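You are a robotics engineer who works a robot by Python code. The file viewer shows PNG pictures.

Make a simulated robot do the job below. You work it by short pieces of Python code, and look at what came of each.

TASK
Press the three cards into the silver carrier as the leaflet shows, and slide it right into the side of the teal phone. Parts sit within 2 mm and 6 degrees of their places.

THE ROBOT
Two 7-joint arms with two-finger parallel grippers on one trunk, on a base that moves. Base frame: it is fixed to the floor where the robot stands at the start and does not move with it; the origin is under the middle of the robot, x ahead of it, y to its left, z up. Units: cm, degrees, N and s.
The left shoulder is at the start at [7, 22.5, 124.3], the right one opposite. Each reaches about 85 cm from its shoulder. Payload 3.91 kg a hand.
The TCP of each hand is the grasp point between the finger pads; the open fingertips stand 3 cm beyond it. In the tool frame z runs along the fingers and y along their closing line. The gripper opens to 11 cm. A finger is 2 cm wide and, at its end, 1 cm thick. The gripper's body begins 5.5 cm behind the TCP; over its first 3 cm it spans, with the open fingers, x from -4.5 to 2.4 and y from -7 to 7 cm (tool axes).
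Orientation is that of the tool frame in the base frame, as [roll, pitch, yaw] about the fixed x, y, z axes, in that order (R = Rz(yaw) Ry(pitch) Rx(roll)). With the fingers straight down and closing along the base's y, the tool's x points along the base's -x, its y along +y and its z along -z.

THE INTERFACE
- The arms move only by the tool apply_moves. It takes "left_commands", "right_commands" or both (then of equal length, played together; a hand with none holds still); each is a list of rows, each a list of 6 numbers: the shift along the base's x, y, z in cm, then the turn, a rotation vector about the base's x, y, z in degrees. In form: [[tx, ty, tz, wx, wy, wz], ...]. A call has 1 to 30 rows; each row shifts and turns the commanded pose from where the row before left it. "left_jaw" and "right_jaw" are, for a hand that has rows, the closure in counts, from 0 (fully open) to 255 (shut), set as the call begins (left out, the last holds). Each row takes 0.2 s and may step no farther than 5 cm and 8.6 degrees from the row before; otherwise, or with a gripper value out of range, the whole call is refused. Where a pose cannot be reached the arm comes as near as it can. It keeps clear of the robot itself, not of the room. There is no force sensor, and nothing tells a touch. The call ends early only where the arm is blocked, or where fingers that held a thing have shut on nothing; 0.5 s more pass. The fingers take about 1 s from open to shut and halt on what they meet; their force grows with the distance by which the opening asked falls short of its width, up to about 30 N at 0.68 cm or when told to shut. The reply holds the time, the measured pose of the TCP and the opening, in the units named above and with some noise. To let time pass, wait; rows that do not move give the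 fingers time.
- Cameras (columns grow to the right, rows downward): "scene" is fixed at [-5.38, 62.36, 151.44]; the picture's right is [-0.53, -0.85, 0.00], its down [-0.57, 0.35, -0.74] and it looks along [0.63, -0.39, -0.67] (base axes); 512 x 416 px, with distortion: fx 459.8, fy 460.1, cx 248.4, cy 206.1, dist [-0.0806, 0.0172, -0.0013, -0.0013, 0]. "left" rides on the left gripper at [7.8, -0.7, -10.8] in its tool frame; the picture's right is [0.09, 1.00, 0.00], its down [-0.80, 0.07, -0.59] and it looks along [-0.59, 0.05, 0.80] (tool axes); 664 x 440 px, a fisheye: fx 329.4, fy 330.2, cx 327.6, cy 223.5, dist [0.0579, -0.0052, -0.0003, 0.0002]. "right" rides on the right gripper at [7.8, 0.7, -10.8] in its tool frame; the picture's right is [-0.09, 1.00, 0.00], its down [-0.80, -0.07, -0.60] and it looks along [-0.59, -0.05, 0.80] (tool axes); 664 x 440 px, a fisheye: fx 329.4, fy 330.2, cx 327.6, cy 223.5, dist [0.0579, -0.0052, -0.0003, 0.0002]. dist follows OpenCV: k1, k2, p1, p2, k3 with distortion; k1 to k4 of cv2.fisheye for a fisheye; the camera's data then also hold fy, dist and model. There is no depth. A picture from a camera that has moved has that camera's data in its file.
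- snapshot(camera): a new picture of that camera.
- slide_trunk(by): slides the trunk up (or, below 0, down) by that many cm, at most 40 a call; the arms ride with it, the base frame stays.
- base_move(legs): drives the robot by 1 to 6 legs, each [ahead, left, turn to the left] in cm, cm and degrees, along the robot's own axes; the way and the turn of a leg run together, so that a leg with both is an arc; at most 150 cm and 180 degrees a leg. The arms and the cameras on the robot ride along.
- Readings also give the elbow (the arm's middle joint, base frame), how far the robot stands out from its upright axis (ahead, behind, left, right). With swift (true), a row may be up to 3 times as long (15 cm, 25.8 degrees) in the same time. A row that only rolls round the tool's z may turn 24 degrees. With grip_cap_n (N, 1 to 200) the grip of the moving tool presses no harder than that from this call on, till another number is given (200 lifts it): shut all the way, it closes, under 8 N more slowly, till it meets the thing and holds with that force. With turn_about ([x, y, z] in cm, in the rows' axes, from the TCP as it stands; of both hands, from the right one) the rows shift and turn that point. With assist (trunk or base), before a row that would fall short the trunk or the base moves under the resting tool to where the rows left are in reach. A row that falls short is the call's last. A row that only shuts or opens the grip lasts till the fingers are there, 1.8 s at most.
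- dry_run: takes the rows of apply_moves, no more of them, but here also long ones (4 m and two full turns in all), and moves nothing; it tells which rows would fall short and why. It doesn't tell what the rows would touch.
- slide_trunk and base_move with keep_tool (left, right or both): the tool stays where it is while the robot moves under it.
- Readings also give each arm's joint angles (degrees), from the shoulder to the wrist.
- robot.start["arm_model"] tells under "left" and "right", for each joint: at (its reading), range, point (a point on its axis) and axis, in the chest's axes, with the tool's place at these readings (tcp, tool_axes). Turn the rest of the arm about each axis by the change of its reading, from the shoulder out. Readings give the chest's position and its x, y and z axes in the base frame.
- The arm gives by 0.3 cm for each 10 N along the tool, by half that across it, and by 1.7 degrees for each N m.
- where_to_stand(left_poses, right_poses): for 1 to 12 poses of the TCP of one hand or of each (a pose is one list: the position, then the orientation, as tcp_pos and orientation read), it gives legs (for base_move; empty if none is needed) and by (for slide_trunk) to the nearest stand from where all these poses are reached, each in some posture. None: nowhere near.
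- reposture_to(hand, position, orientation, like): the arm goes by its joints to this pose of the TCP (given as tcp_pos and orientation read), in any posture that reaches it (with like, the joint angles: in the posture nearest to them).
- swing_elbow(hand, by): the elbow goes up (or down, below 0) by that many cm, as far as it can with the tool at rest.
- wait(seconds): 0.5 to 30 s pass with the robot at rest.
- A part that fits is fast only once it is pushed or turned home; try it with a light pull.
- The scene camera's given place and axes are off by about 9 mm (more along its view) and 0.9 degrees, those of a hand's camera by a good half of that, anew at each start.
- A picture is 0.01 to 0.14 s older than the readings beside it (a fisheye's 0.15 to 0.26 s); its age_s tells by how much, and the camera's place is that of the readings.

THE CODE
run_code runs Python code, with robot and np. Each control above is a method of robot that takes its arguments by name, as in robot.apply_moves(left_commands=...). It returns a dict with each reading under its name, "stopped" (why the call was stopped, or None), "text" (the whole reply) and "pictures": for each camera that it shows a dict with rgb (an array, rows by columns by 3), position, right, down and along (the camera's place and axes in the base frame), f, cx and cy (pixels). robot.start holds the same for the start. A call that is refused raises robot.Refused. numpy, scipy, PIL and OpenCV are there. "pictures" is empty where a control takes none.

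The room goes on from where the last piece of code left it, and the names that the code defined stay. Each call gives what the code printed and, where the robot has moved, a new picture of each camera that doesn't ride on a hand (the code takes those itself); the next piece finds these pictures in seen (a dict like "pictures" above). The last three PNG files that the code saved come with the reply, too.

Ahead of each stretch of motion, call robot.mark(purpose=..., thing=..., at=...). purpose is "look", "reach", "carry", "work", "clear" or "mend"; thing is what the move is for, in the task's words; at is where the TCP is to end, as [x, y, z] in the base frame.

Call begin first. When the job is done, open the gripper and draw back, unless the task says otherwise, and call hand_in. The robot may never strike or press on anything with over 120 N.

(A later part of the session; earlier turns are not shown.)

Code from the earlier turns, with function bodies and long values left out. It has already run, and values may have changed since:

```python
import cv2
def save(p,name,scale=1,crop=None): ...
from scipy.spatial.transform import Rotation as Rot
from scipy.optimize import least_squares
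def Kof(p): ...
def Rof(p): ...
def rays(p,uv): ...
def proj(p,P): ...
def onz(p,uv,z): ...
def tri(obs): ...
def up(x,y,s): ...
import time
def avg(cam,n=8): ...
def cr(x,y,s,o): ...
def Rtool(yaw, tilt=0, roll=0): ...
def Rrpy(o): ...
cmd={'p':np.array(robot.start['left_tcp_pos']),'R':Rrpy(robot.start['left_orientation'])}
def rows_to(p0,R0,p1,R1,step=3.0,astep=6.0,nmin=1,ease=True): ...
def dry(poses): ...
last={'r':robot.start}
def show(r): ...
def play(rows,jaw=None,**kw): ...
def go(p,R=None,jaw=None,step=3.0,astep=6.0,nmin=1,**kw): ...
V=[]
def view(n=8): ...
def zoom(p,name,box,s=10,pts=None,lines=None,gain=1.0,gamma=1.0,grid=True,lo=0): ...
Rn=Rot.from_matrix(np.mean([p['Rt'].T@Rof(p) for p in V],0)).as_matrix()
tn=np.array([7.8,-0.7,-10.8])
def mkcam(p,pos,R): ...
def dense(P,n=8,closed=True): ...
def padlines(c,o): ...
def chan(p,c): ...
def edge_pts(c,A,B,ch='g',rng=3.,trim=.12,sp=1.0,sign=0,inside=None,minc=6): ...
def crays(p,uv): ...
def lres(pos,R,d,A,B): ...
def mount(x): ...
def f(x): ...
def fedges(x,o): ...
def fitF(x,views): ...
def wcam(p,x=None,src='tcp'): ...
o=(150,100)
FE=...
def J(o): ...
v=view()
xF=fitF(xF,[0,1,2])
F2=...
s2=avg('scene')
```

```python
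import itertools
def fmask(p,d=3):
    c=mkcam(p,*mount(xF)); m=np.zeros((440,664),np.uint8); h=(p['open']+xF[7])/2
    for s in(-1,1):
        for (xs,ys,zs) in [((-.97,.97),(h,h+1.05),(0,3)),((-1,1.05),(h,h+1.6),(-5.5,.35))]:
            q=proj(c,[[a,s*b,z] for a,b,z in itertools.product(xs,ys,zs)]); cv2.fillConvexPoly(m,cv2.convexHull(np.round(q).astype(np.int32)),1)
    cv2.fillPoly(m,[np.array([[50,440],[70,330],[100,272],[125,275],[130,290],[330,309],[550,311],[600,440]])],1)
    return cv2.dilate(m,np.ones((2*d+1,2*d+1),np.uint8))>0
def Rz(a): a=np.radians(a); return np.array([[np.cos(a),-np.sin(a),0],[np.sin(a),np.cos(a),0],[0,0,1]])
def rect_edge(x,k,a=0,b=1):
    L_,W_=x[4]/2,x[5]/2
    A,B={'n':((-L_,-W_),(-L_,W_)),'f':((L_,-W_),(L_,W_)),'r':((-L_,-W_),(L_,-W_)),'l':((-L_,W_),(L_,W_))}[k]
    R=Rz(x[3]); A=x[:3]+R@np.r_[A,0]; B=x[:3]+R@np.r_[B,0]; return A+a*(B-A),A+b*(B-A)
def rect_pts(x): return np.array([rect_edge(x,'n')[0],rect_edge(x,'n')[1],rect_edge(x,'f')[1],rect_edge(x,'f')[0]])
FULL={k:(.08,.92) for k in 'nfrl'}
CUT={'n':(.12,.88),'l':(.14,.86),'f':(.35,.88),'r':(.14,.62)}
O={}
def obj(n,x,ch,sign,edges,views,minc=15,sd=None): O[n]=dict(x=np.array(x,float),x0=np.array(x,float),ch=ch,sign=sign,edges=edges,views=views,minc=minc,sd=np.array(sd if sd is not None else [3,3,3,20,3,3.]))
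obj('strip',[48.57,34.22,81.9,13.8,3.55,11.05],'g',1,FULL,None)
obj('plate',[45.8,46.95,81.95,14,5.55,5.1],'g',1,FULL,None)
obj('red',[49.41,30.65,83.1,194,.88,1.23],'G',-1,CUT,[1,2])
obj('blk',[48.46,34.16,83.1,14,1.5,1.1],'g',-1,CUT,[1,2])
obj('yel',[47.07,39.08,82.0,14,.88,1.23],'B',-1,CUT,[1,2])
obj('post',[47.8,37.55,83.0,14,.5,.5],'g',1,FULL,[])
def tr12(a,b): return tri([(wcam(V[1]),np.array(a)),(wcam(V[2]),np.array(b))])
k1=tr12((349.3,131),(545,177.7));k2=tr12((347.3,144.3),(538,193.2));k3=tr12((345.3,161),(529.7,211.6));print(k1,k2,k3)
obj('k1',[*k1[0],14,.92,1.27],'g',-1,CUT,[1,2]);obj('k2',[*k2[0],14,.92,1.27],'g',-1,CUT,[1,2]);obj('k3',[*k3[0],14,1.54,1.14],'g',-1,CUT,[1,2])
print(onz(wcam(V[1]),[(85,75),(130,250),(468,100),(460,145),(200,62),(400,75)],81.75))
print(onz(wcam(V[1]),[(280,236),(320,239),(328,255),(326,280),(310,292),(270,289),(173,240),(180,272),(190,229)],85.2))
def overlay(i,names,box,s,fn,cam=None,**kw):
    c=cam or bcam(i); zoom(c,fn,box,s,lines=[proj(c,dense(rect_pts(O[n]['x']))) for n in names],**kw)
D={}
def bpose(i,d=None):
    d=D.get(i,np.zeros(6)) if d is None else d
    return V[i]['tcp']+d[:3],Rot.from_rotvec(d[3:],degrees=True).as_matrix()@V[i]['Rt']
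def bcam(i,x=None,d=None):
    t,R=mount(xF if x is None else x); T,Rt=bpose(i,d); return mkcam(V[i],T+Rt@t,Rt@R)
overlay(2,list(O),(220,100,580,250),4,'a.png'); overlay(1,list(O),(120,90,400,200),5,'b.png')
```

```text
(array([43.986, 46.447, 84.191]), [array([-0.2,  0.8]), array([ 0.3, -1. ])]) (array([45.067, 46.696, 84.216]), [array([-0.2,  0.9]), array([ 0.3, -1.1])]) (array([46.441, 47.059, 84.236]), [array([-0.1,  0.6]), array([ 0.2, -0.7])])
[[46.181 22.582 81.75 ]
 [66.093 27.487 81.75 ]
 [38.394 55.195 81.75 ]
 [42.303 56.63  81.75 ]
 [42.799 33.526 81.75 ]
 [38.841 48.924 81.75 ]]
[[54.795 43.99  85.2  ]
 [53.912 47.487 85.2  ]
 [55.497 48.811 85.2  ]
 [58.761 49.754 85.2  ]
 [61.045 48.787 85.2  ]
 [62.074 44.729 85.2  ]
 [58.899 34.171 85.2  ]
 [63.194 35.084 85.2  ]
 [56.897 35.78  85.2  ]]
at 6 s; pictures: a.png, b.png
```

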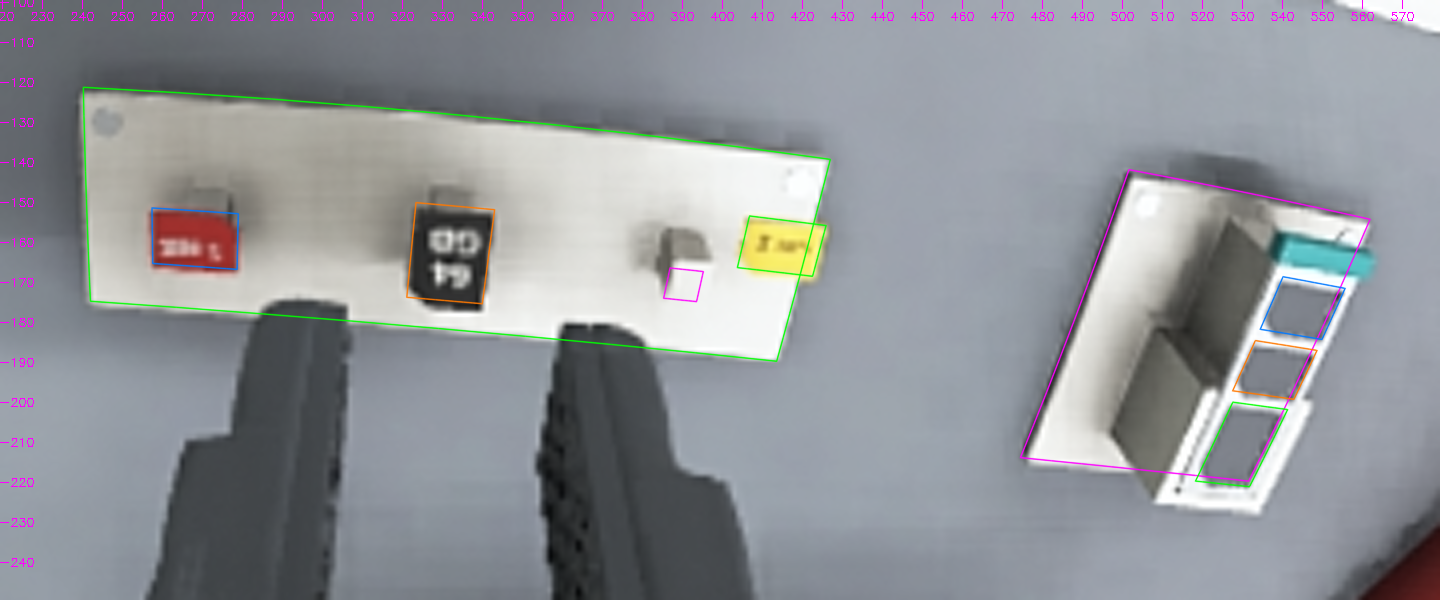

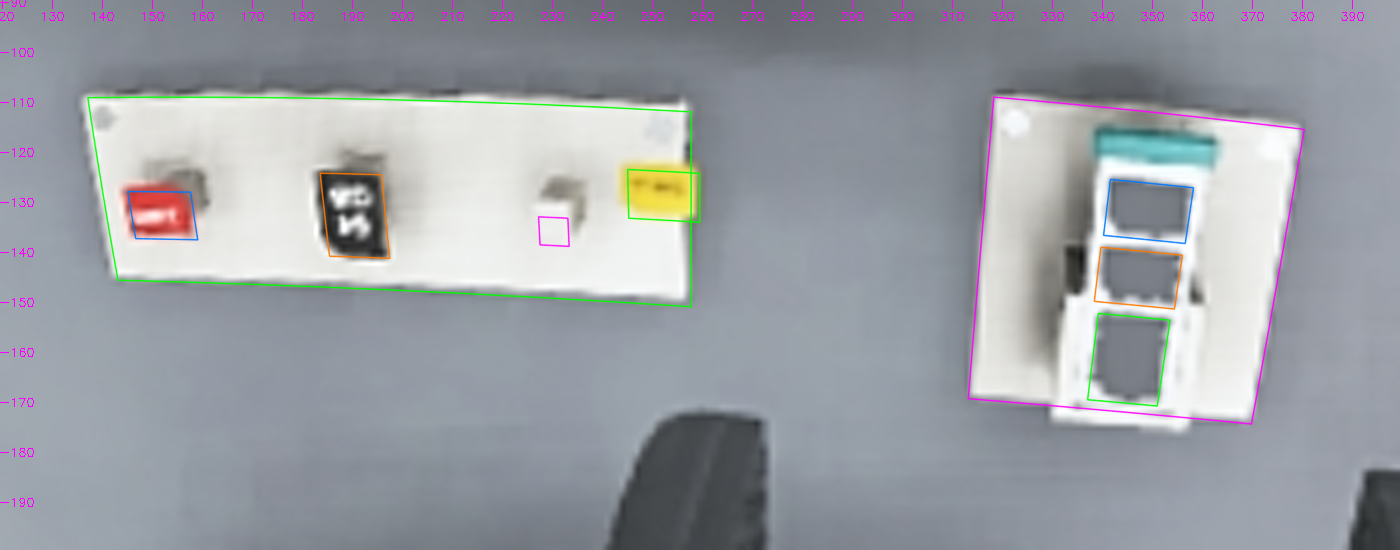

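```python
del O['post']
def T2B(u,v,yaw=13.8): return (Rz(yaw)@np.array([u,v,0]))[:2]
def B2T(P,yaw=13.8): return np.asarray(P)@Rz(yaw)
print(B2T(onz(bcam(2),[(154,110),(170,200),(188,280),(250,55),(400,70),(550,100),(630,160),(560,285)],81.75)))
print(B2T(onz(bcam(1),[(280,236),(320,239),(328,255),(326,280),(310,292),(270,289),(173,240),(180,272),(190,229),(286,278),(317,279),(301,270.5),(301,288)],85.2)))
```

```text
[[53.042 10.606 81.75 ]
 [59.553 10.7   81.75 ]
 [67.621 10.67  81.75 ]
 [49.735 16.647 81.75 ]
 [49.776 24.773 81.75 ]
 [49.589 34.71  81.75 ]
 [52.045 44.614 81.75 ]
 [65.629 45.076 81.75 ]]
[[63.706 29.65  85.2  ]
 [63.683 33.256 85.2  ]
 [65.538 34.164 85.2  ]
 [68.933 34.302 85.2  ]
 [70.92  32.817 85.2  ]
 [70.951 28.631 85.2  ]
 [65.35  19.135 85.2  ]
 [69.738 18.997 85.2  ]
 [63.789 21.175 85.2  ]
 [69.082 30.285 85.2  ]
 [68.881 33.392 85.2  ]
 [67.849 31.74  85.2  ]
 [70.402 31.855 85.2  ]]
at 6 s; pictures: none, as the robot has not moved
```

```python
obj('mat',[*T2B(49.72+12,27.85),81.75,13.8,24,34.4],'g',-1,{'n':(.06,.94),'r':(.08,.8),'l':(.08,.25)},None)
obj('phone',[*T2B(67.33,26.65),85.2,13.8,7.25,15.2],'G',1,{'n':(.1,.9),'f':(.1,.9),'l':(.2,.8),'r':(.2,.8)},None); O['phone']['chs']={'f':('R',-1)}
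obj('bump',[*T2B(69.1,31.83),85.3,13.8,2.5,3.1],'G',-1,{k:(.25,.75) for k in 'nfrl'},None)
O['strip']['edges']={'n':(.03,.97),'f':(.03,.97),'r':(.08,.92),'l':(.68,.95)}
O['plate']['edges']={'n':(.05,.3),'f':(.05,.25),'r':(.05,.95),'l':(.05,.95)}; O['plate']['skip']={(2,'l')}
MK={}
def measure(i,names=None,rng=2.):
    c=bcam(i); ob=[]
    if i not in MK: MK[i]=fmask(V[i])
    for n in names or O:
        o=O[n]
        if o['views'] is not None and i not in o['views']: continue
        for k,(a,b) in o['edges'].items():
            if (i,k) in o.get('skip',()): continue
            ch,sg=o.get('chs',{}).get(k,(o['ch'],o['sign']))
            A,B=rect_edge(o['x'],k,a,b)
            e=edge_pts(c,A,B,ch,rng,0,1.0 if n not in('mat','phone','strip') else 2.,sg,(A+B)/2+.05*(o['x'][:3]-(A+B)/2),o['minc'])
            if len(e):
                e=e[(e[:,0]>3)&(e[:,0]<660)&(e[:,1]>3)&(e[:,1]<436)]
                e=e[~MK[i][np.round(e[:,1]).astype(int),np.round(e[:,0]).astype(int)]]
            if len(e)>=3: ob.append((i,n,k,crays(c,e)))
    return ob
def fmeasure(i):
    c=mkcam(V[i],*mount(xF)); ob=[]
    for k,(A,B,I) in fedges(xF,V[i]['open']).items():
        e=edge_pts(c,A,B,rng=2.,inside=I,sign=-1,minc=35,trim=.1)
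        if len(e)>2: ob.append((i,k,crays(c,e)))
    return ob
OB={};FB={}
def BA(views,fviews=(0,1,2),free=None,freemount=True,sp=.08,sr=.15,verbose=True,remeasure=True):
    global xF
    free=list(O) if free is None else free
    if remeasure:
        for i in views: OB[i]=measure(i)
    for i in fviews: FB[i]=fmeasure(i)
    ob=sum([OB[i] for i in views],[]); fb=sum([FB[i] for i in fviews],[]) if freemount else []
    x0=np.r_[xF,np.concatenate([D.get(i,np.zeros(6)) for i in views]),np.concatenate([O[n]['x'] for n in free]+[[]])]
    nv=len(views)
    def un(x):
        X={n:O[n]['x'] for n in O}; X.update({n:x[8+6*nv+6*j:14+6*nv+6*j] for j,n in enumerate(free)})
        return x[:8],{i:x[8+6*j:14+6*j] for j,i in enumerate(views)},X
    def g(x,split=False):
        m,d,X=un(x); t,R=mount(m); cs={}
        for i in views: T,Rt=bpose(i,d[i]); cs[i]=(T+Rt@t,Rt@R)
        rr=[lres(*cs[i],dd,*rect_edge(X[n],k)) for i,n,k,dd in ob]
        if split: return rr
        rr+=[lres(t,R,dd,*fedges(m,V[i]['open'])[k][:2]) for i,k,dd in fb]
        rr=[np.sign(r)*np.sqrt(2*(np.sqrt(1+(r/.4)**2)-1))*min(1,np.sqrt(8/len(r))) for r in rr]
        pr=[m[:3]/.6,m[3:6]/.6,[(m[6]-1)/.1,m[7]/.1]] if freemount else [(m-xF)/1e-4]
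        pr+=[d[i]/np.r_[[sp]*3,[sr]*3] for i in views]+[(X[n]-O[n]['x0'])/O[n]['sd'] for n in free]
        return np.concatenate(rr+pr)
    s=least_squares(g,x0,x_scale='jac'); m,d,X=un(s.x); sdv=un(np.sqrt(np.diag(np.linalg.inv(s.jac.T@s.jac))))
    xF=m.copy(); D.update(d)
    for n in free: O[n]['x']=X[n].copy()
    if verbose:
        print('cost',s.cost,'mount',xF)
        for i in views: print('view',i,D[i])
        for n in free: print(n,O[n]['x'],'T',B2T(O[n]['x'][:3])[:2],'sd',sdv[2][n][2:4])
        print('large:',[(i,n,k,round(float(np.median(r)),2)) for (i,n,k,dd),r in zip(ob,g(s.x,True)) if abs(np.median(r))>.35])
t=time.time(); BA([0,1,2],verbose=False); BA([0,1,2]); print(time.time()-t)
overlay(2,list(O),(220,100,580,320),4,'a.png'); overlay(1,list(O),(120,90,400,300),5,'b.png')
```

```text
cost 154.24109517228828 mount [ 0.273 -0.277  0.764 -0.078 -0.239 -0.445  0.958  0.066]
view 0 [-0.029 -0.038  0.015 -0.074 -0.024 -0.051]
view 1 [ 0.084  0.035 -0.001  0.058  0.038  0.063]
view 2 [-0.055  0.003 -0.014 -0.078 -0.036 -0.01 ]
strip [48.509 34.186 82.001 14.195  3.5   11.009] T [55.263 21.628] sd [0.113 0.15 ]
plate [45.783 46.951 82.003 14.301  5.52   5.015] T [55.661 34.675] sd [0.11  0.286]
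red [ 49.334  30.653  83.203 195.492   0.927   1.248] T [55.222 18.   ] sd [0.114 1.059]
blk [48.482 34.166 83.172 13.557  1.555  1.12 ] T [55.232 21.616] sd [0.109 0.845]
yel [47.021 38.967 82.087 16.596  0.919  1.16 ] T [54.959 26.626] sd [0.111 1.14 ]
k1 [44.028 46.487 84.106 14.169  0.897  1.273] T [53.846 34.643] sd [0.106 1.098]
k2 [45.106 46.748 84.124 14.578  0.903  1.258] T [54.955 34.64 ] sd [0.106 1.173]
k3 [46.505 47.108 84.113 14.706  1.533  1.141] T [56.399 34.656] sd [0.106 1.016]
mat [53.144 41.902 81.563 14.263 24.061 34.608] T [61.605 28.016] sd [0.135 0.118]
phone [58.794 41.978 85.522 14.209  7.447 14.962] T [67.11  26.742] sd [0.113 0.185]
bump [59.069 47.361 85.682 13.604  2.368  3.071] T [68.661 31.904] sd [0.126 1.037]
large: []
8.883675336837769
at 6 s; pictures: a.png, b.png
```

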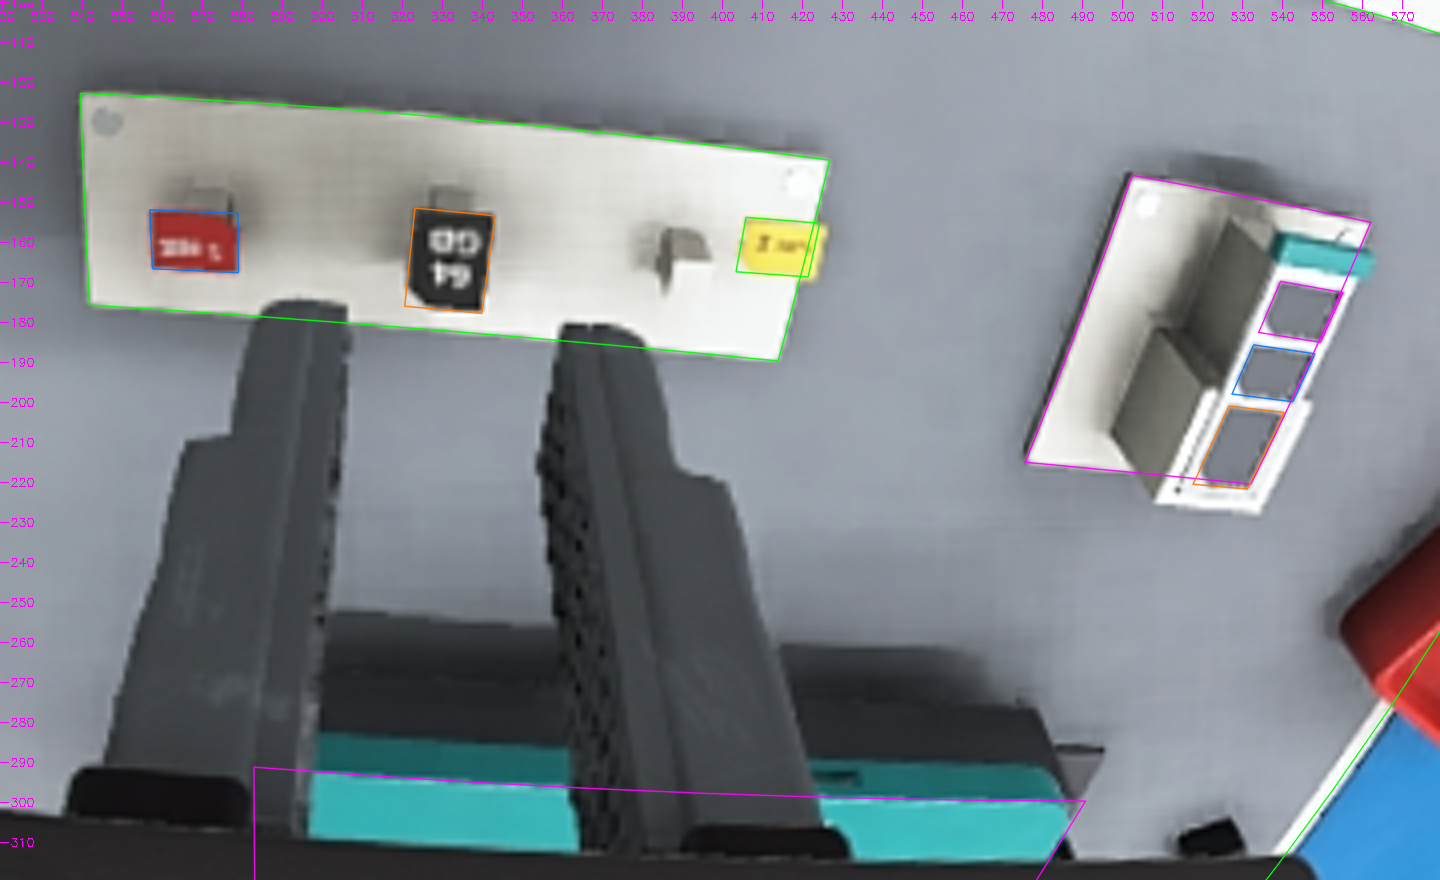

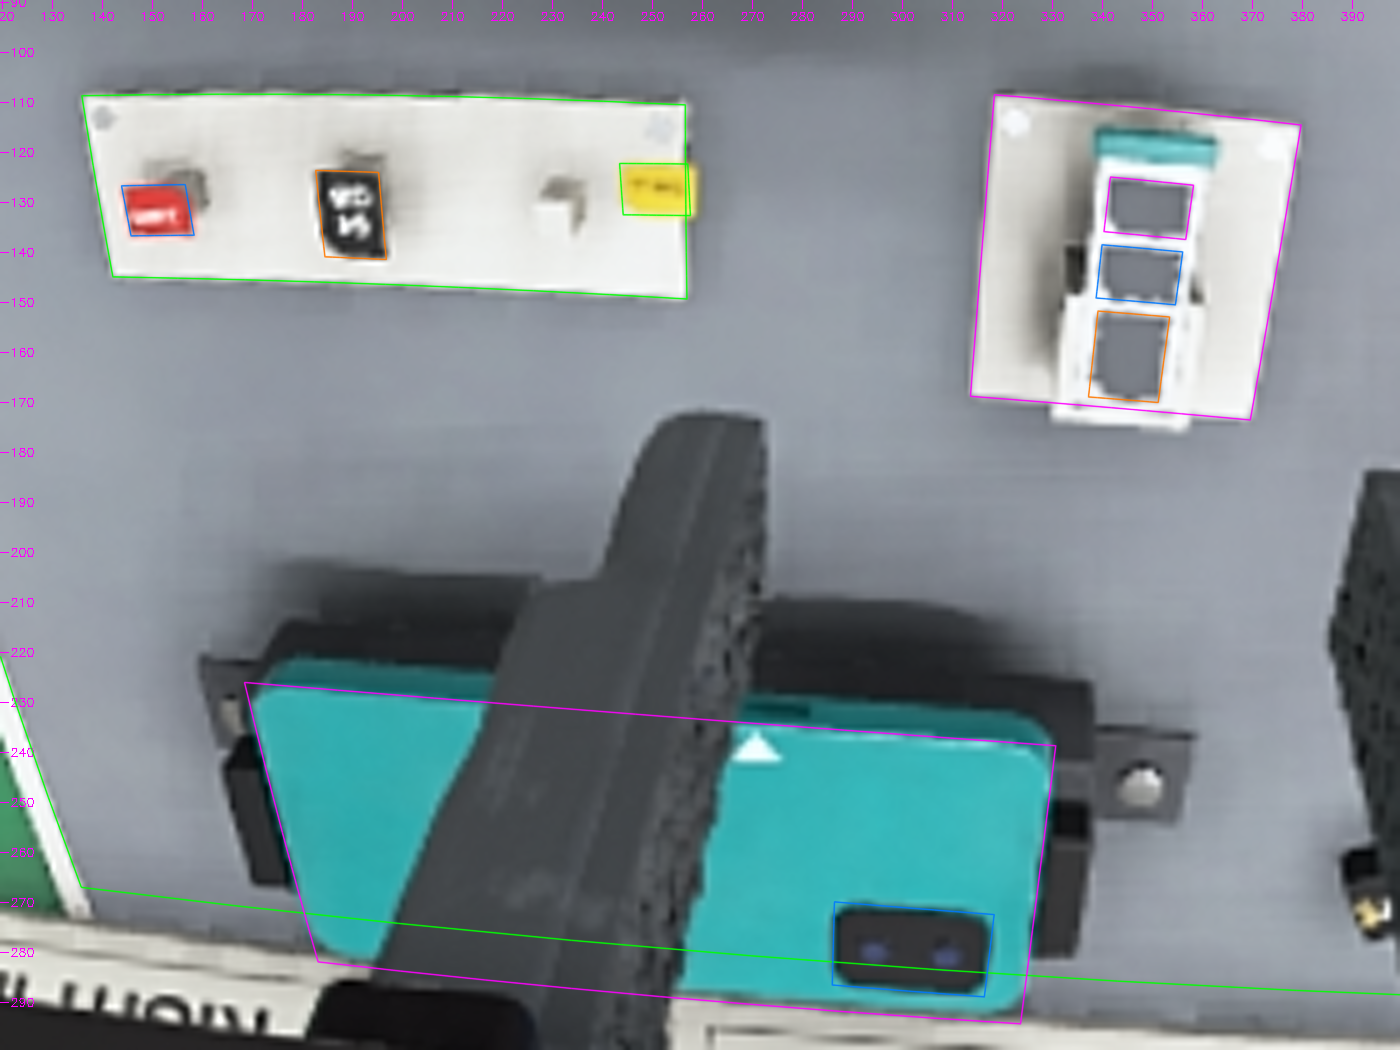

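```python
O['yel']['ch']=(.5,.5,-1); O['yel']['sign']=1; O['yel']['chs']={'l':('g',1)}
YAW=14.25
def B2T(P,yaw=YAW): return np.asarray(P)@Rz(yaw)
def T2B3(u,v,z,yaw=YAW): return Rz(yaw)@np.array([u,v,z])
def tip(i=-1):
    i%=len(V); T,R=bpose(i); return T+3*R[:,2]
def rep(i=-1):
    i%=len(V); T,R=bpose(i); yaw=np.degrees(np.arctan2(-R[1,0],-R[0,0]))
    print('view',i,'tip',tip(i),'T',B2T(tip(i)),'yaw %.2f'%yaw,'lean(u,v)',B2T(Rot.from_matrix(R@Rtool(yaw).T).as_rotvec(degrees=True))[:2],'true-cmd',T-V[i]['cp'],'true-read',D[i])
def aim(tp,R,i=-1):
    """command pose that should bring the fingertip centre to tp with attitude R, by the offset seen in view i"""
    i%=len(V); T,Rt=bpose(i); dR=Rt@V[i]['cR'].T
    return np.asarray(tp,float)-3*R[:,2]-(T-V[i]['cp']),dR.T@R
def loc(add=(),n=8):
    v=view(n); i=len(V)-1; D[i]=np.zeros(6)
    for k in add: O[k]['views'].append(i)
    OB[i]=measure(i,rng=4.); BA([i],free=[],freemount=False,verbose=False,remeasure=False,fviews=())
    BA([i],free=[],freemount=False,verbose=False,fviews=()); BA([i],free=[],freemount=False,fviews=()); rep(); return i
robot.mark(purpose='reach',thing='black memory card',at=[48.48,34.17,86.1])
r=go(*aim((48.48,34.17,83.1),Rtool(14.0)),step=1.5)
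i=loc(('red','blk','yel','k1','k2','k3')); O['plate']['skip'].add((i,'l'))
overlay(i,['blk','strip','red','yel'],(240,130,440,240),7,'a.png')
```

```text
t 6.9 stop None tcp [48.51, 34.21, 86.1] [180.0, 0.1, -165.9] open 2.3 | cmd [48.545 34.317 86.174] J [-64.0, 138.1, 24.5, 95.2, -41.4, 14.8, 152.6] chest [0.48, 0.16, 124.38] [0.24, 0.01, -0.3]
view 3 cam in tool [  7.794  -0.646 -10.894]
cost 82.8263883333336 mount [ 0.273 -0.277  0.764 -0.078 -0.239 -0.445  0.958  0.066]
view 3 [-0.138 -0.025  0.307  0.047  0.062 -0.161]
large: [(3, 'yel', 'n', 0.52), (3, 'yel', 'l', -1.62), (3, 'k2', 'r', 0.47)]
view 3 tip [48.374 34.188 83.407] T [55.301 21.229 83.407] yaw 13.94 lean(u,v) [ 0.061 -0.052] true-cmd [-0.173 -0.132  0.233] true-read [-0.138 -0.025  0.307  0.047  0.062 -0.161]
at 7 s; pictures: scene, a.png
```

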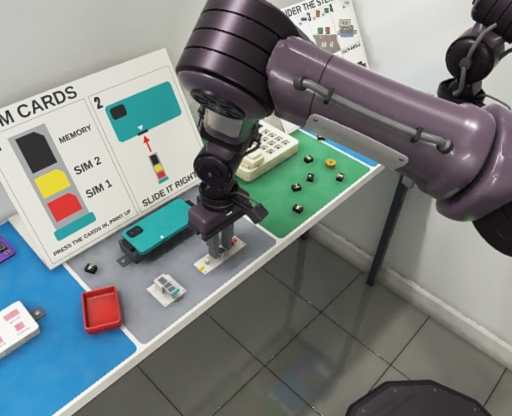

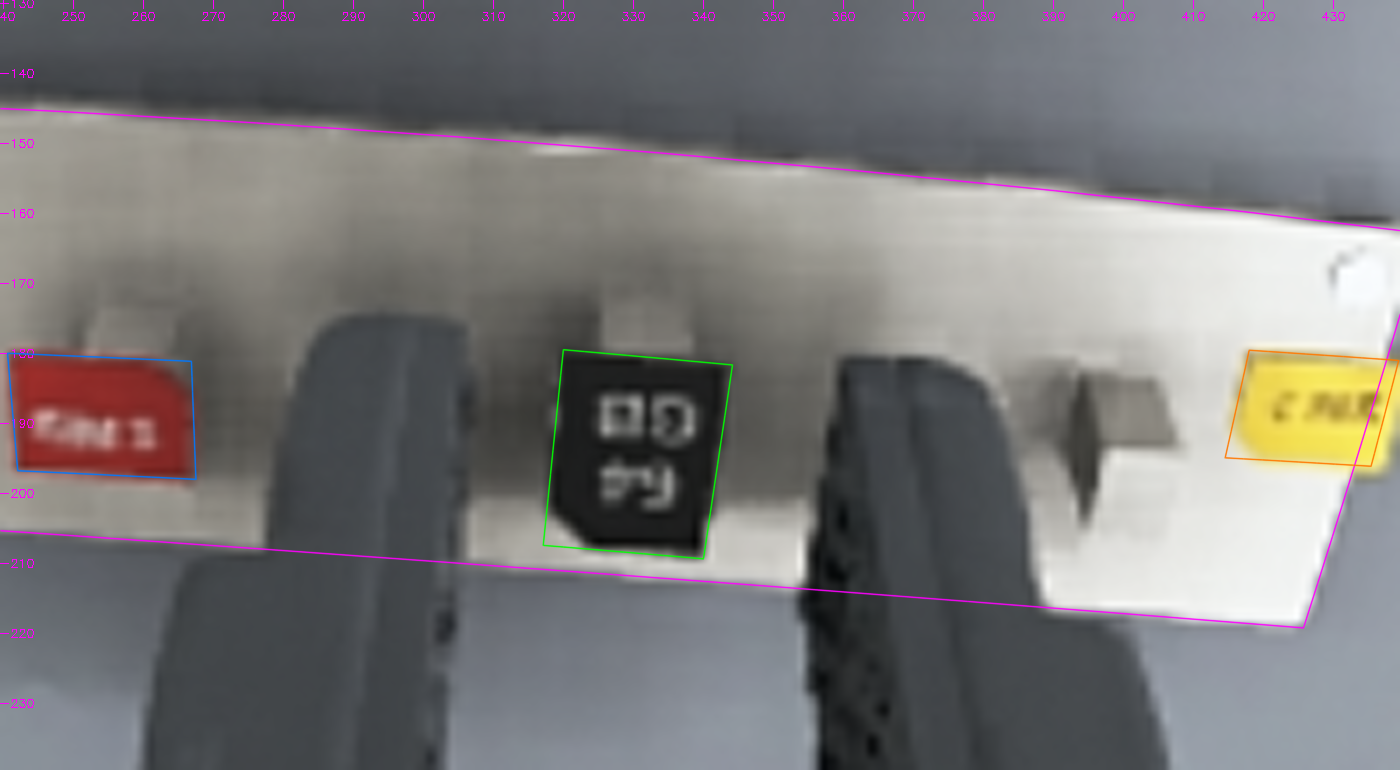

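```python
for k in range(4):
    q=robot.snapshot(camera='left'); p=q['pictures']['left']; print(p['age_s'],p['position'],V[3]['position'],np.abs(p['rgb'].astype(float)-V[3]['rgb']).mean(),p['rgb'].mean(), cv2.phaseCorrelate(chan(p,'g')[100:170,200:460].astype(np.float64),chan(V[3],'g')[100:170,200:460].astype(np.float64)))
i=loc(('red','blk','yel','k1','k2','k3')); O['plate']['skip'].add((i,'l'))
overlay(i,list(O),(0,0,664,440),2,'a.png')
```

```text
0.224 [41.09 31.68 96.98] [41.09 31.68 96.98] 3.7182455674972616 105.29546823658269 ((0.028843372420880087, 0.008718072635829799), 0.9876263865243461)
0.224 [41.09 31.68 96.98] [41.09 31.68 96.98] 2.1096378411372765 111.0842301022271 ((-0.030978954521856394, -0.015909590093656334), 0.9727835083550804)
0.224 [41.09 31.68 96.98] [41.09 31.68 96.98] 2.613967945646221 111.60527336619204 ((0.005642417449507775, 0.016824911588912528), 0.9822201028313282)
0.224 [41.09 31.68 96.98] [41.09 31.68 96.98] 3.108463826898503 112.1071752920774 ((-0.02226751635993196, 0.003712019516910914), 0.9894930400072125)
view 4 cam in tool [  7.794  -0.646 -10.894]
cost 87.51997990364674 mount [ 0.273 -0.277  0.764 -0.078 -0.239 -0.445  0.958  0.066]
view 4 [-0.138 -0.023  0.307  0.037  0.067 -0.165]
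large: [(4, 'red', 'r', -1.01), (4, 'yel', 'n', 0.51), (4, 'yel', 'l', -1.64), (4, 'k2', 'r', 0.47)]
view 4 tip [48.374 34.19  83.407] T [55.302 21.231 83.407] yaw 13.93 lean(u,v) [ 0.052 -0.044] true-cmd [-0.173 -0.129  0.233] true-read [-0.138 -0.023  0.307  0.037  0.067 -0.165]
at 7 s; pictures: a.png
```

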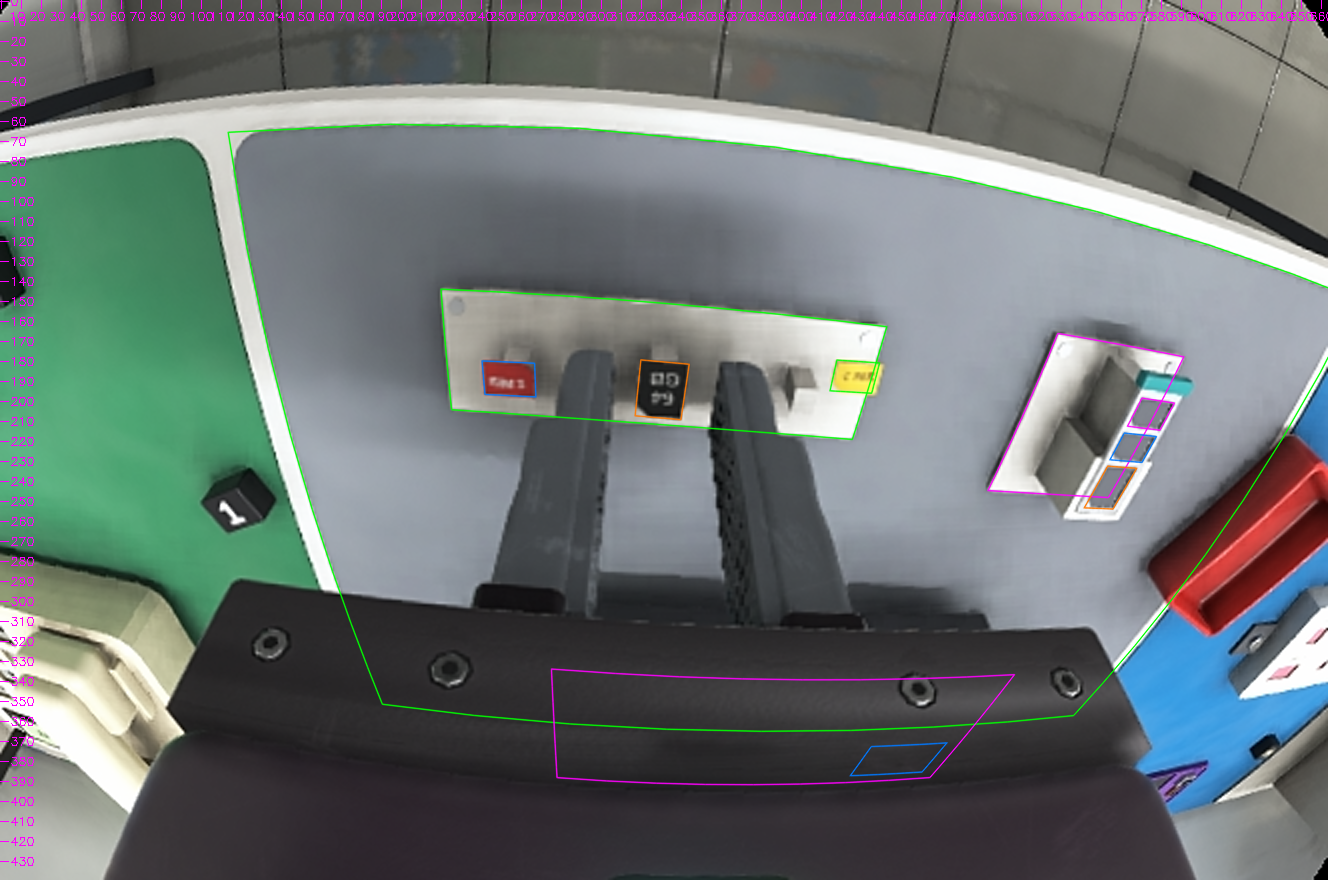

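```python
def wait(s=.5):
    r=robot.wait(seconds=s); last['r']=r; show(r); return r
wait()
i=loc(('red','blk','yel','k1','k2','k3')); O['plate']['skip'].add((i,'l'))
overlay(i,['blk','strip','red','yel'],(240,130,450,240),7,'a.png')
```

```text
t 7.4 stop None tcp [48.51, 34.23, 86.12] [180.0, 0.1, -165.9] open 2.3 | cmd [48.545 34.317 86.174] J [-63.9, 138.0, 24.4, 95.2, -41.4, 14.7, 152.6] chest [0.47, 0.16, 124.38] [0.24, 0.01, -0.3]
view 5 cam in tool [  7.803  -0.644 -10.894]
cost 66.0317873631332 mount [ 0.273 -0.277  0.764 -0.078 -0.239 -0.445  0.958  0.066]
view 5 [-0.083 -0.053 -0.002  0.072  0.042 -0.146]
large: [(5, 'yel', 'n', 0.48), (5, 'yel', 'l', -1.64), (5, 'yel', 'f', 0.39), (5, 'k2', 'r', 0.38), (5, 'k3', 'f', -0.45)]
view 5 tip [48.43  34.182 83.118] T [55.354 21.209 83.118] yaw 13.95 lean(u,v) [ 0.08  -0.077] true-cmd [-0.118 -0.14  -0.056] true-read [-0.083 -0.053 -0.002  0.072  0.042 -0.146]
at 7 s; pictures: scene, a.png
```

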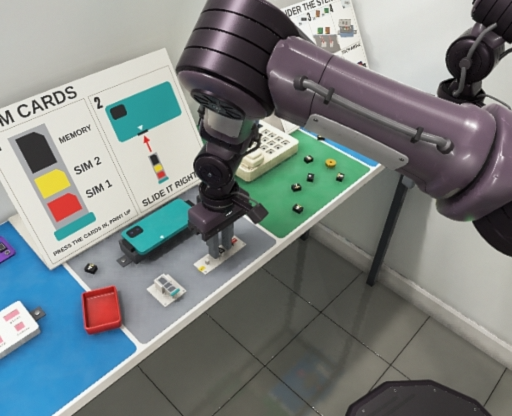

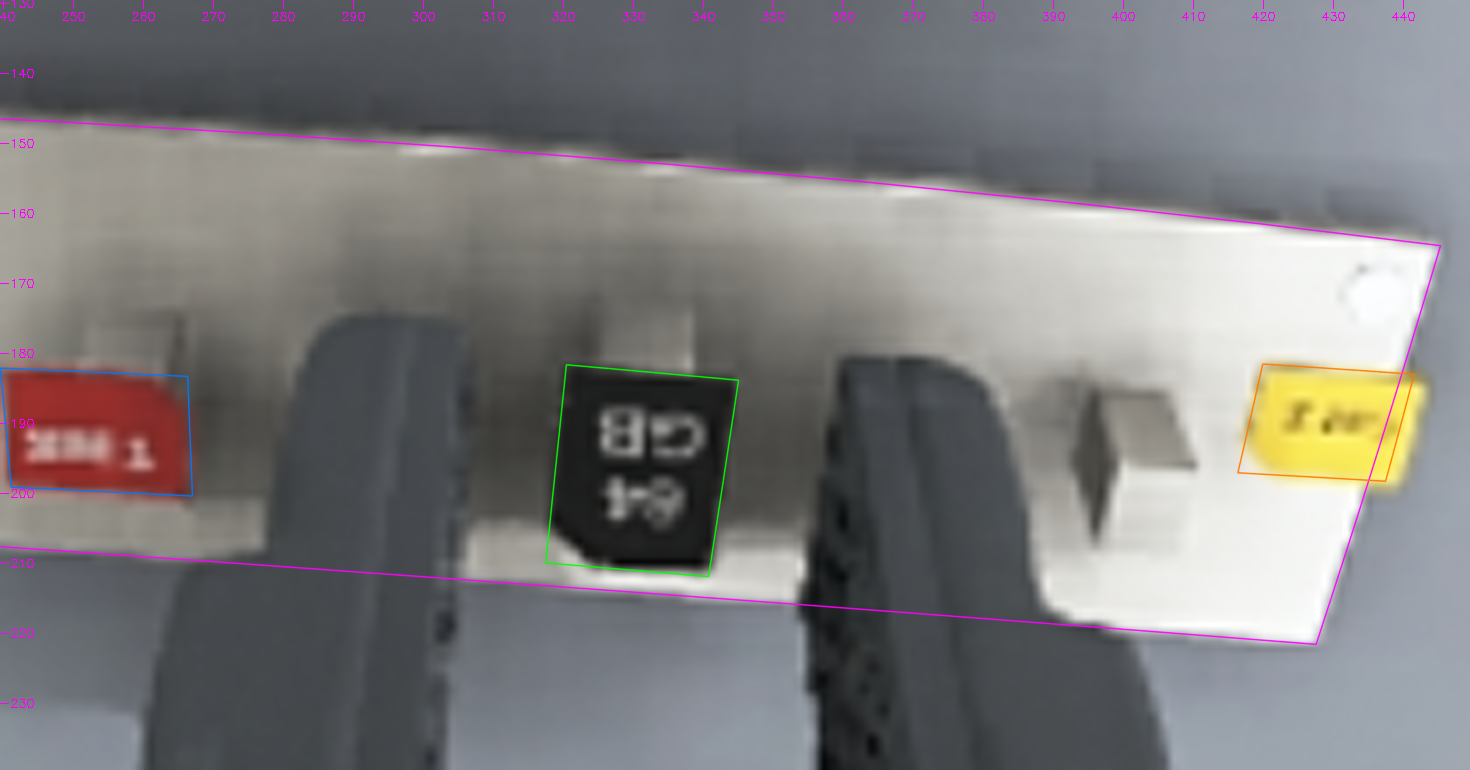

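```python
import inspect
LOOSE={1:3,2:3,3:10,4:10}
def BA(views,fviews=(0,1,2),free=None,freemount=True,sp=.08,sr=.15,verbose=True,remeasure=True):
    global xF
    free=list(O) if free is None else free
    if remeasure:
        for i in views: OB[i]=measure(i)
    for i in fviews: FB[i]=fmeasure(i)
    ob=sum([OB[i] for i in views],[]); fb=sum([FB[i] for i in fviews],[]) if freemount else []
    x0=np.r_[xF,np.concatenate([D.get(i,np.zeros(6)) for i in views]),np.concatenate([O[n]['x'] for n in free]+[[]])]
    nv=len(views)
    def un(x):
        X={n:O[n]['x'] for n in O}; X.update({n:x[8+6*nv+6*j:14+6*nv+6*j] for j,n in enumerate(free)})
        return x[:8],{i:x[8+6*j:14+6*j] for j,i in enumerate(views)},X
    keys=sorted({(n,k) for i,n,k,dd in ob}); ki={k:j for j,k in enumerate(keys)}; vi={i:j for j,i in enumerate(views)}
    ek=np.array([ki[n,k] for i,n,k,dd in ob]); ev=np.array([vi[i] for i,n,k,dd in ob]); cnt=np.array([len(q[3]) for q in ob]); pe=np.repeat(np.arange(len(ob)),cnt); DD=np.concatenate([q[3] for q in ob]); W=np.minimum(1,np.sqrt(8/cnt))[pe]
    rob=lambda r:np.sign(r)*np.sqrt(2*(np.sqrt(1+(r/.4)**2)-1))
    def g(x,split=False):
        m,d,X=un(x); t,R=mount(m); Ps=[];Rs=[]
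        for i in views: T,Rt=bpose(i,d[i]); Ps.append(T+Rt@t); Rs.append(Rt@R)
        Ps=np.array(Ps)[ev];Rs=np.array(Rs)[ev]; E=np.array([rect_edge(X[n],k) for n,k in keys])[ek]
        nn=np.cross(E[:,0]-Ps,E[:,1]-Ps); nn/=np.linalg.norm(nn,axis=1,keepdims=True); nc=np.einsum('ij,ijk->ik',nn,Rs)
        r=330*(DD*nc[pe]).sum(1)
        if split: return np.split(r,np.cumsum(cnt)[:-1])
        rr=[rob(r)*W]+[rob(lres(t,R,dd,*fedges(m,V[i]['open'])[k][:2]))*min(1,np.sqrt(8/len(dd))) for i,k,dd in fb]
        pr=[m[:3]/.6,m[3:6]/.6,[(m[6]-1)/.1,m[7]/.1]] if freemount else [(m-xF)/1e-5]
        pr+=[d[i]/np.r_[[sp]*3,[sr]*3]/LOOSE.get(i,1) for i in views]+[(X[n]-O[n]['x0'])/O[n]['sd'] for n in free]
        return np.concatenate(rr+pr)
    s=least_squares(g,x0,x_scale='jac'); m,d,X=un(s.x); sdv=un(np.sqrt(np.diag(np.linalg.inv(s.jac.T@s.jac))))
    if freemount: xF=m.copy()
    D.update(d)
    for n in free: O[n]['x']=X[n].copy()
    if verbose:
        print('cost %.1f'%s.cost,'mount',xF if freemount else '')
        if nv>1:
            for i in views: print('view',i,D[i])
        for n in free: print(n,O[n]['x'],'T',B2T(O[n]['x'][:3])[:2],'sd',sdv[2][n][2:4])
        print('large:',[(i,n,k,round(float(np.median(r)),2)) for (i,n,k,dd),r in zip(ob,g(s.x,True)) if abs(np.median(r))>.4])
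O['strip']['x0'][4:]=3.5,11.0; O['strip']['sd'][4:]=.02
O['yel']['x'][[1,5]]=39.03,1.23
BA([0,1,2,3,5],fviews=(0,1,2,5),verbose=False);BA([0,1,2,3,5],fviews=(0,1,2,5)); rep(5)
c=bcam(5); b=onz(c,[(401.5,185.6)],O['strip']['x'][2])[0]; print(B2T(b))
for h in(1.0,1.1,1.2,1.3): print(h,proj(c,b+[0,0,h]))
overlay(5,['yel'],(380,170,450,215),16,'a.png')
```

```text
cost 225.8 mount [ 0.275 -0.291  0.783 -0.123 -0.288 -0.467  0.957  0.059]
view 0 [-0.008 -0.029  0.004 -0.082 -0.023  0.032]
view 1 [ 0.135  0.073 -0.008  0.028  0.034  0.164]
view 2 [ 0.019  0.057 -0.026 -0.091 -0.067  0.092]
view 3 [-0.062  0.04   0.306 -0.02   0.039 -0.083]
view 5 [-0.008  0.014 -0.004 -0.007 -0.002 -0.082]
strip [48.594 34.244 81.988 14.244  3.503 11.001] T [55.528 21.229] sd [0.076 0.14 ]
plate [45.842 46.997 82.001 14.419  5.516  5.013] T [56.    34.267] sd [0.083 0.237]
red [ 49.424  30.712  83.197 194.821   0.931   1.243] T [55.463 17.602] sd [0.085 0.668]
blk [48.563 34.225 83.162 13.743  1.548  1.114] T [55.493 21.218] sd [0.081 0.511]
yel [47.091 39.08  82.099 15.672  0.905  1.266] T [55.262 26.286] sd [0.081 0.657]
k1 [44.089 46.527 84.096 14.686  0.901  1.289] T [54.185 34.243] sd [0.08  0.742]
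k2 [45.171 46.795 84.104 15.36   0.91   1.283] T [55.3   34.237] sd [0.08  0.793]
k3 [46.559 47.16  84.093 15.015  1.522  1.163] T [56.735 34.248] sd [0.081 0.726]
mat [53.201 41.96  81.578 14.383 24.034 34.56 ] T [61.893 27.573] sd [0.097 0.123]
phone [58.868 42.053 85.514 14.336  7.457 14.961] T [67.408 26.268] sd [0.101 0.196]
bump [59.121 47.434 85.686 13.716  2.369  3.069] T [68.978 31.421] sd [0.119 1.037]
large: [(1, 'k1', 'r', -0.41), (1, 'k2', 'l', 0.4), (3, 'red', 'r', -0.46)]
view 5 tip [48.507 34.245 83.116] T [55.444 21.251 83.116] yaw 14.02 lean(u,v) [-0.008 -0.1  ] true-cmd [-0.043 -0.073 -0.058] true-read [-0.008  0.014 -0.004 -0.007 -0.002 -0.082]
[55.206 24.772 81.988]
1.0 [[405.377 196.238]]
1.1 [[405.784 197.364]]
1.2 [[406.195 198.502]]
1.3 [[406.609 199.652]]
at 7 s; pictures: a.png
```

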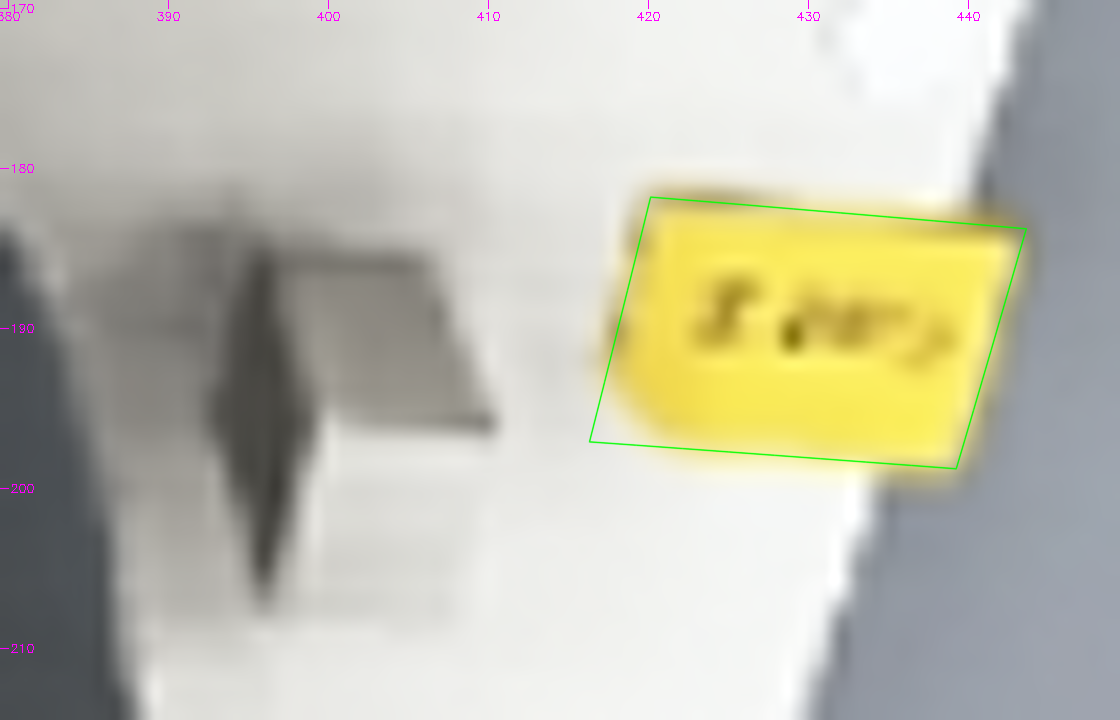

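```python
Z=[0.]*6
def go(p,R=None,jaw=None,step=3.0,astep=6.0,nmin=1,settle=2,**kw):
    R=cmd['R'] if R is None else R
    return play(rows_to(cmd['p'],cmd['R'],p,R,step,astep,nmin)+[Z]*settle,jaw,**kw)
def loc(add=(),n=8,skip=()):
    v=view(n); i=len(V)-1; D[i]=np.zeros(6)
    for k in add: O[k]['views'].append(i)
    for o_,k in skip: O[o_].setdefault('skip',set()).add((i,k))
    OB[i]=measure(i,rng=4.); BA([i],free=[],freemount=False,verbose=False,remeasure=False,fviews=())
    BA([i],free=[],freemount=False,verbose=False,fviews=()); BA([i],free=[],freemount=False,fviews=()); rep(); return i
play([[.04,-.02,-.08,0,0,0]])
r=play([Z,Z],jaw=255,grip_cap_n=4)
i=loc(('red','yel','k1','k2','k3'),skip=[('plate','l')])
overlay(i,['blk','strip','red','yel'],(270,150,400,240),10,'a.png',gamma=.7)
```

```text
t 7.8 stop None tcp [48.45, 34.36, 86.04] [180.0, 0.1, -165.9] open 2.3 | cmd [48.585 34.297 86.094] J [-64.1, 138.1, 24.5, 95.0, -41.3, 14.8, 152.6] chest [0.47, 0.15, 124.38] [0.24, 0.01, -0.3]
t 9.4 stop None tcp [48.44, 34.31, 86.07] [179.9, 0.1, -165.9] open 1.05 | cmd [48.585 34.297 86.094] J [-64.1, 138.2, 24.5, 95.1, -41.4, 14.7, 152.7] chest [0.48, 0.16, 124.38] [0.24, 0.01, -0.3]
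view 6 cam in tool [  7.789  -0.814 -10.775]
cost 28.5 mount 
large: []
view 6 tip [48.494 34.227 83.034] T [55.427 21.237 83.034] yaw 14.01 lean(u,v) [ 0.053 -0.126] true-cmd [-0.097 -0.074 -0.06 ] true-read [ 0.048 -0.087 -0.036 -0.039 -0.036 -0.089]
at 9 s; pictures: scene, a.png
```

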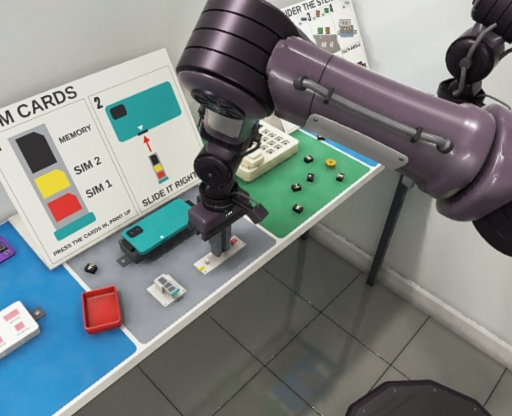

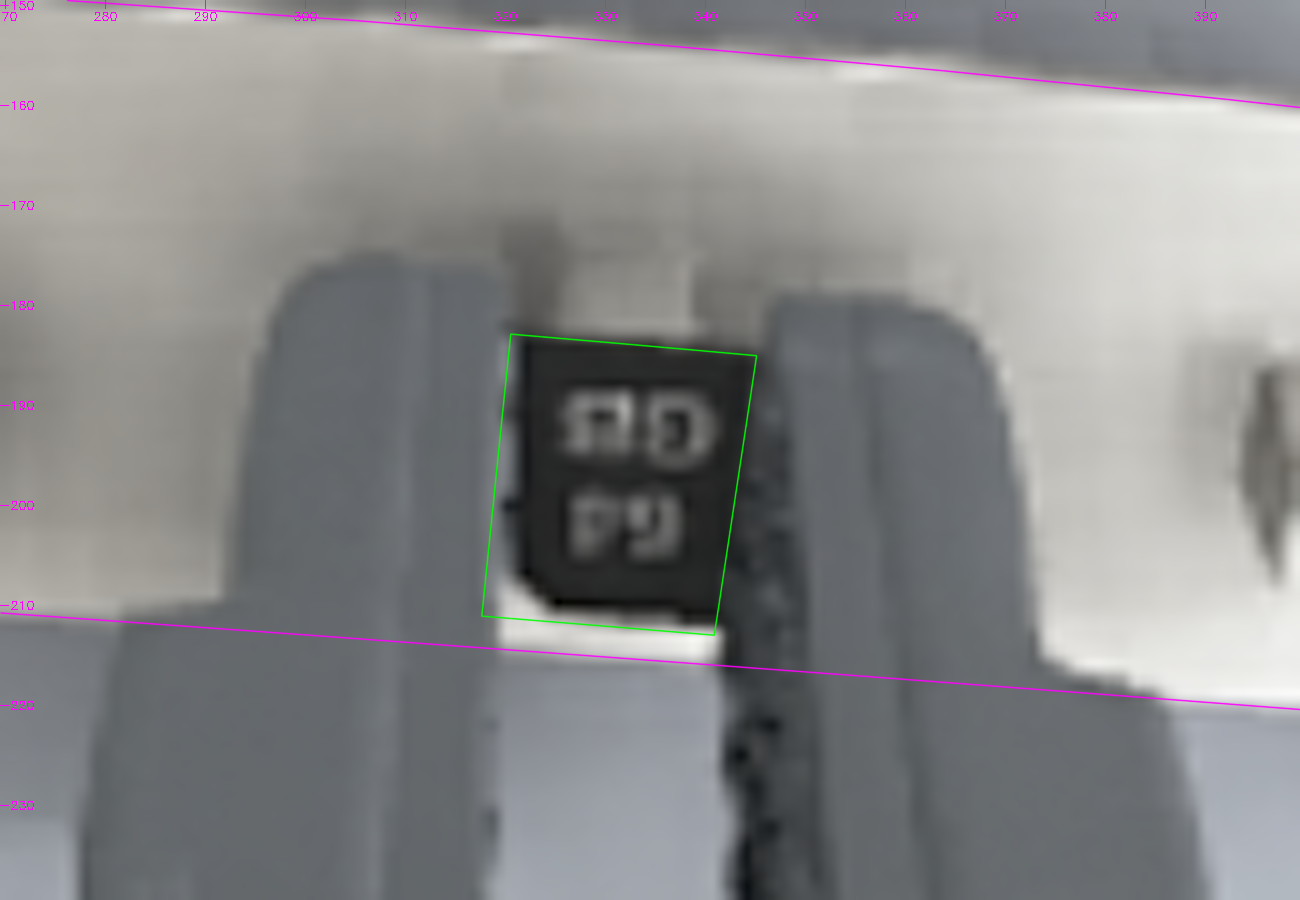

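```python
def arc_rows(p0,R0,p1,R1,h0,h1,step=2.5,astep=7.5,n=None,r0=.1,r1=.9):
    p1=np.asarray(p1,float); C=np.array([p0,p0+[0,0,h0],p1+[0,0,h1],p1]); w=Rot.from_matrix(R1@R0.T).as_rotvec(degrees=True)
    for m in ([n] if n else range(4,60)):
        t=np.linspace(0,1,m+1); s=.35*t+.65*(3*t**2-2*t**3)
        P=np.stack([(1-s)**3,3*s*(1-s)**2,3*s**2*(1-s),s**3],1)@C
        a=np.clip((t-r0)/(r1-r0),0,1); a=3*a**2-2*a**3
        rows=np.c_[np.diff(P,axis=0),np.outer(np.diff(a),w)]
        if np.linalg.norm(rows[:,:3],axis=1).max()<=step and np.linalg.norm(rows[:,3:],axis=1).max()<=astep: break
    return rows.tolist()
def arc(p,R,h0,h1,jaw=None,settle=2,step=2.5,**kw): return play(arc_rows(cmd['p'],cmd['R'],p,R,h0,h1,step)+[Z]*settle,jaw,**kw)
p,R=aim(T2B3(56.735-.05,34.248,84.7),Rtool(14.5))
robot.mark(purpose='carry',thing='black memory card',at=[float(p[0]),float(p[1]),87.2])
arc(p,R,4,2.5)
i=loc(('red','yel','k1'))
overlay(i,['k1','k2','k3','plate'],(270,110,400,240),9,'a.png',gamma=.8); overlay(i,list(O),(0,0,664,440),2,'b.png',grid=False)
```

```text
t 12.1 stop None tcp [46.42, 47.11, 87.78] [179.5, -0.3, -165.6] open 1.05 | cmd [46.608 47.221 87.76 ] J [-55.8, 128.1, 12.3, 88.0, -41.2, 21.4, 136.0] chest [0.45, 0.21, 124.4] [0.24, 0.01, -0.3]
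view 7 cam in tool [  7.643  -0.663 -10.826]
cost 59.5 mount 
large: [(7, 'plate', 'l', 0.42), (7, 'red', 'r', 0.98), (7, 'mat', 'l', -0.45)]
view 7 tip [46.552 47.165 84.742] T [56.73  34.254 84.742] yaw 14.43 lean(u,v) [0.254 0.432] true-cmd [-0.03  -0.064 -0.018] true-read [ 0.158  0.047 -0.038 -0.27   0.066  0.031]
at 12 s; pictures: scene, a.png, b.png
```

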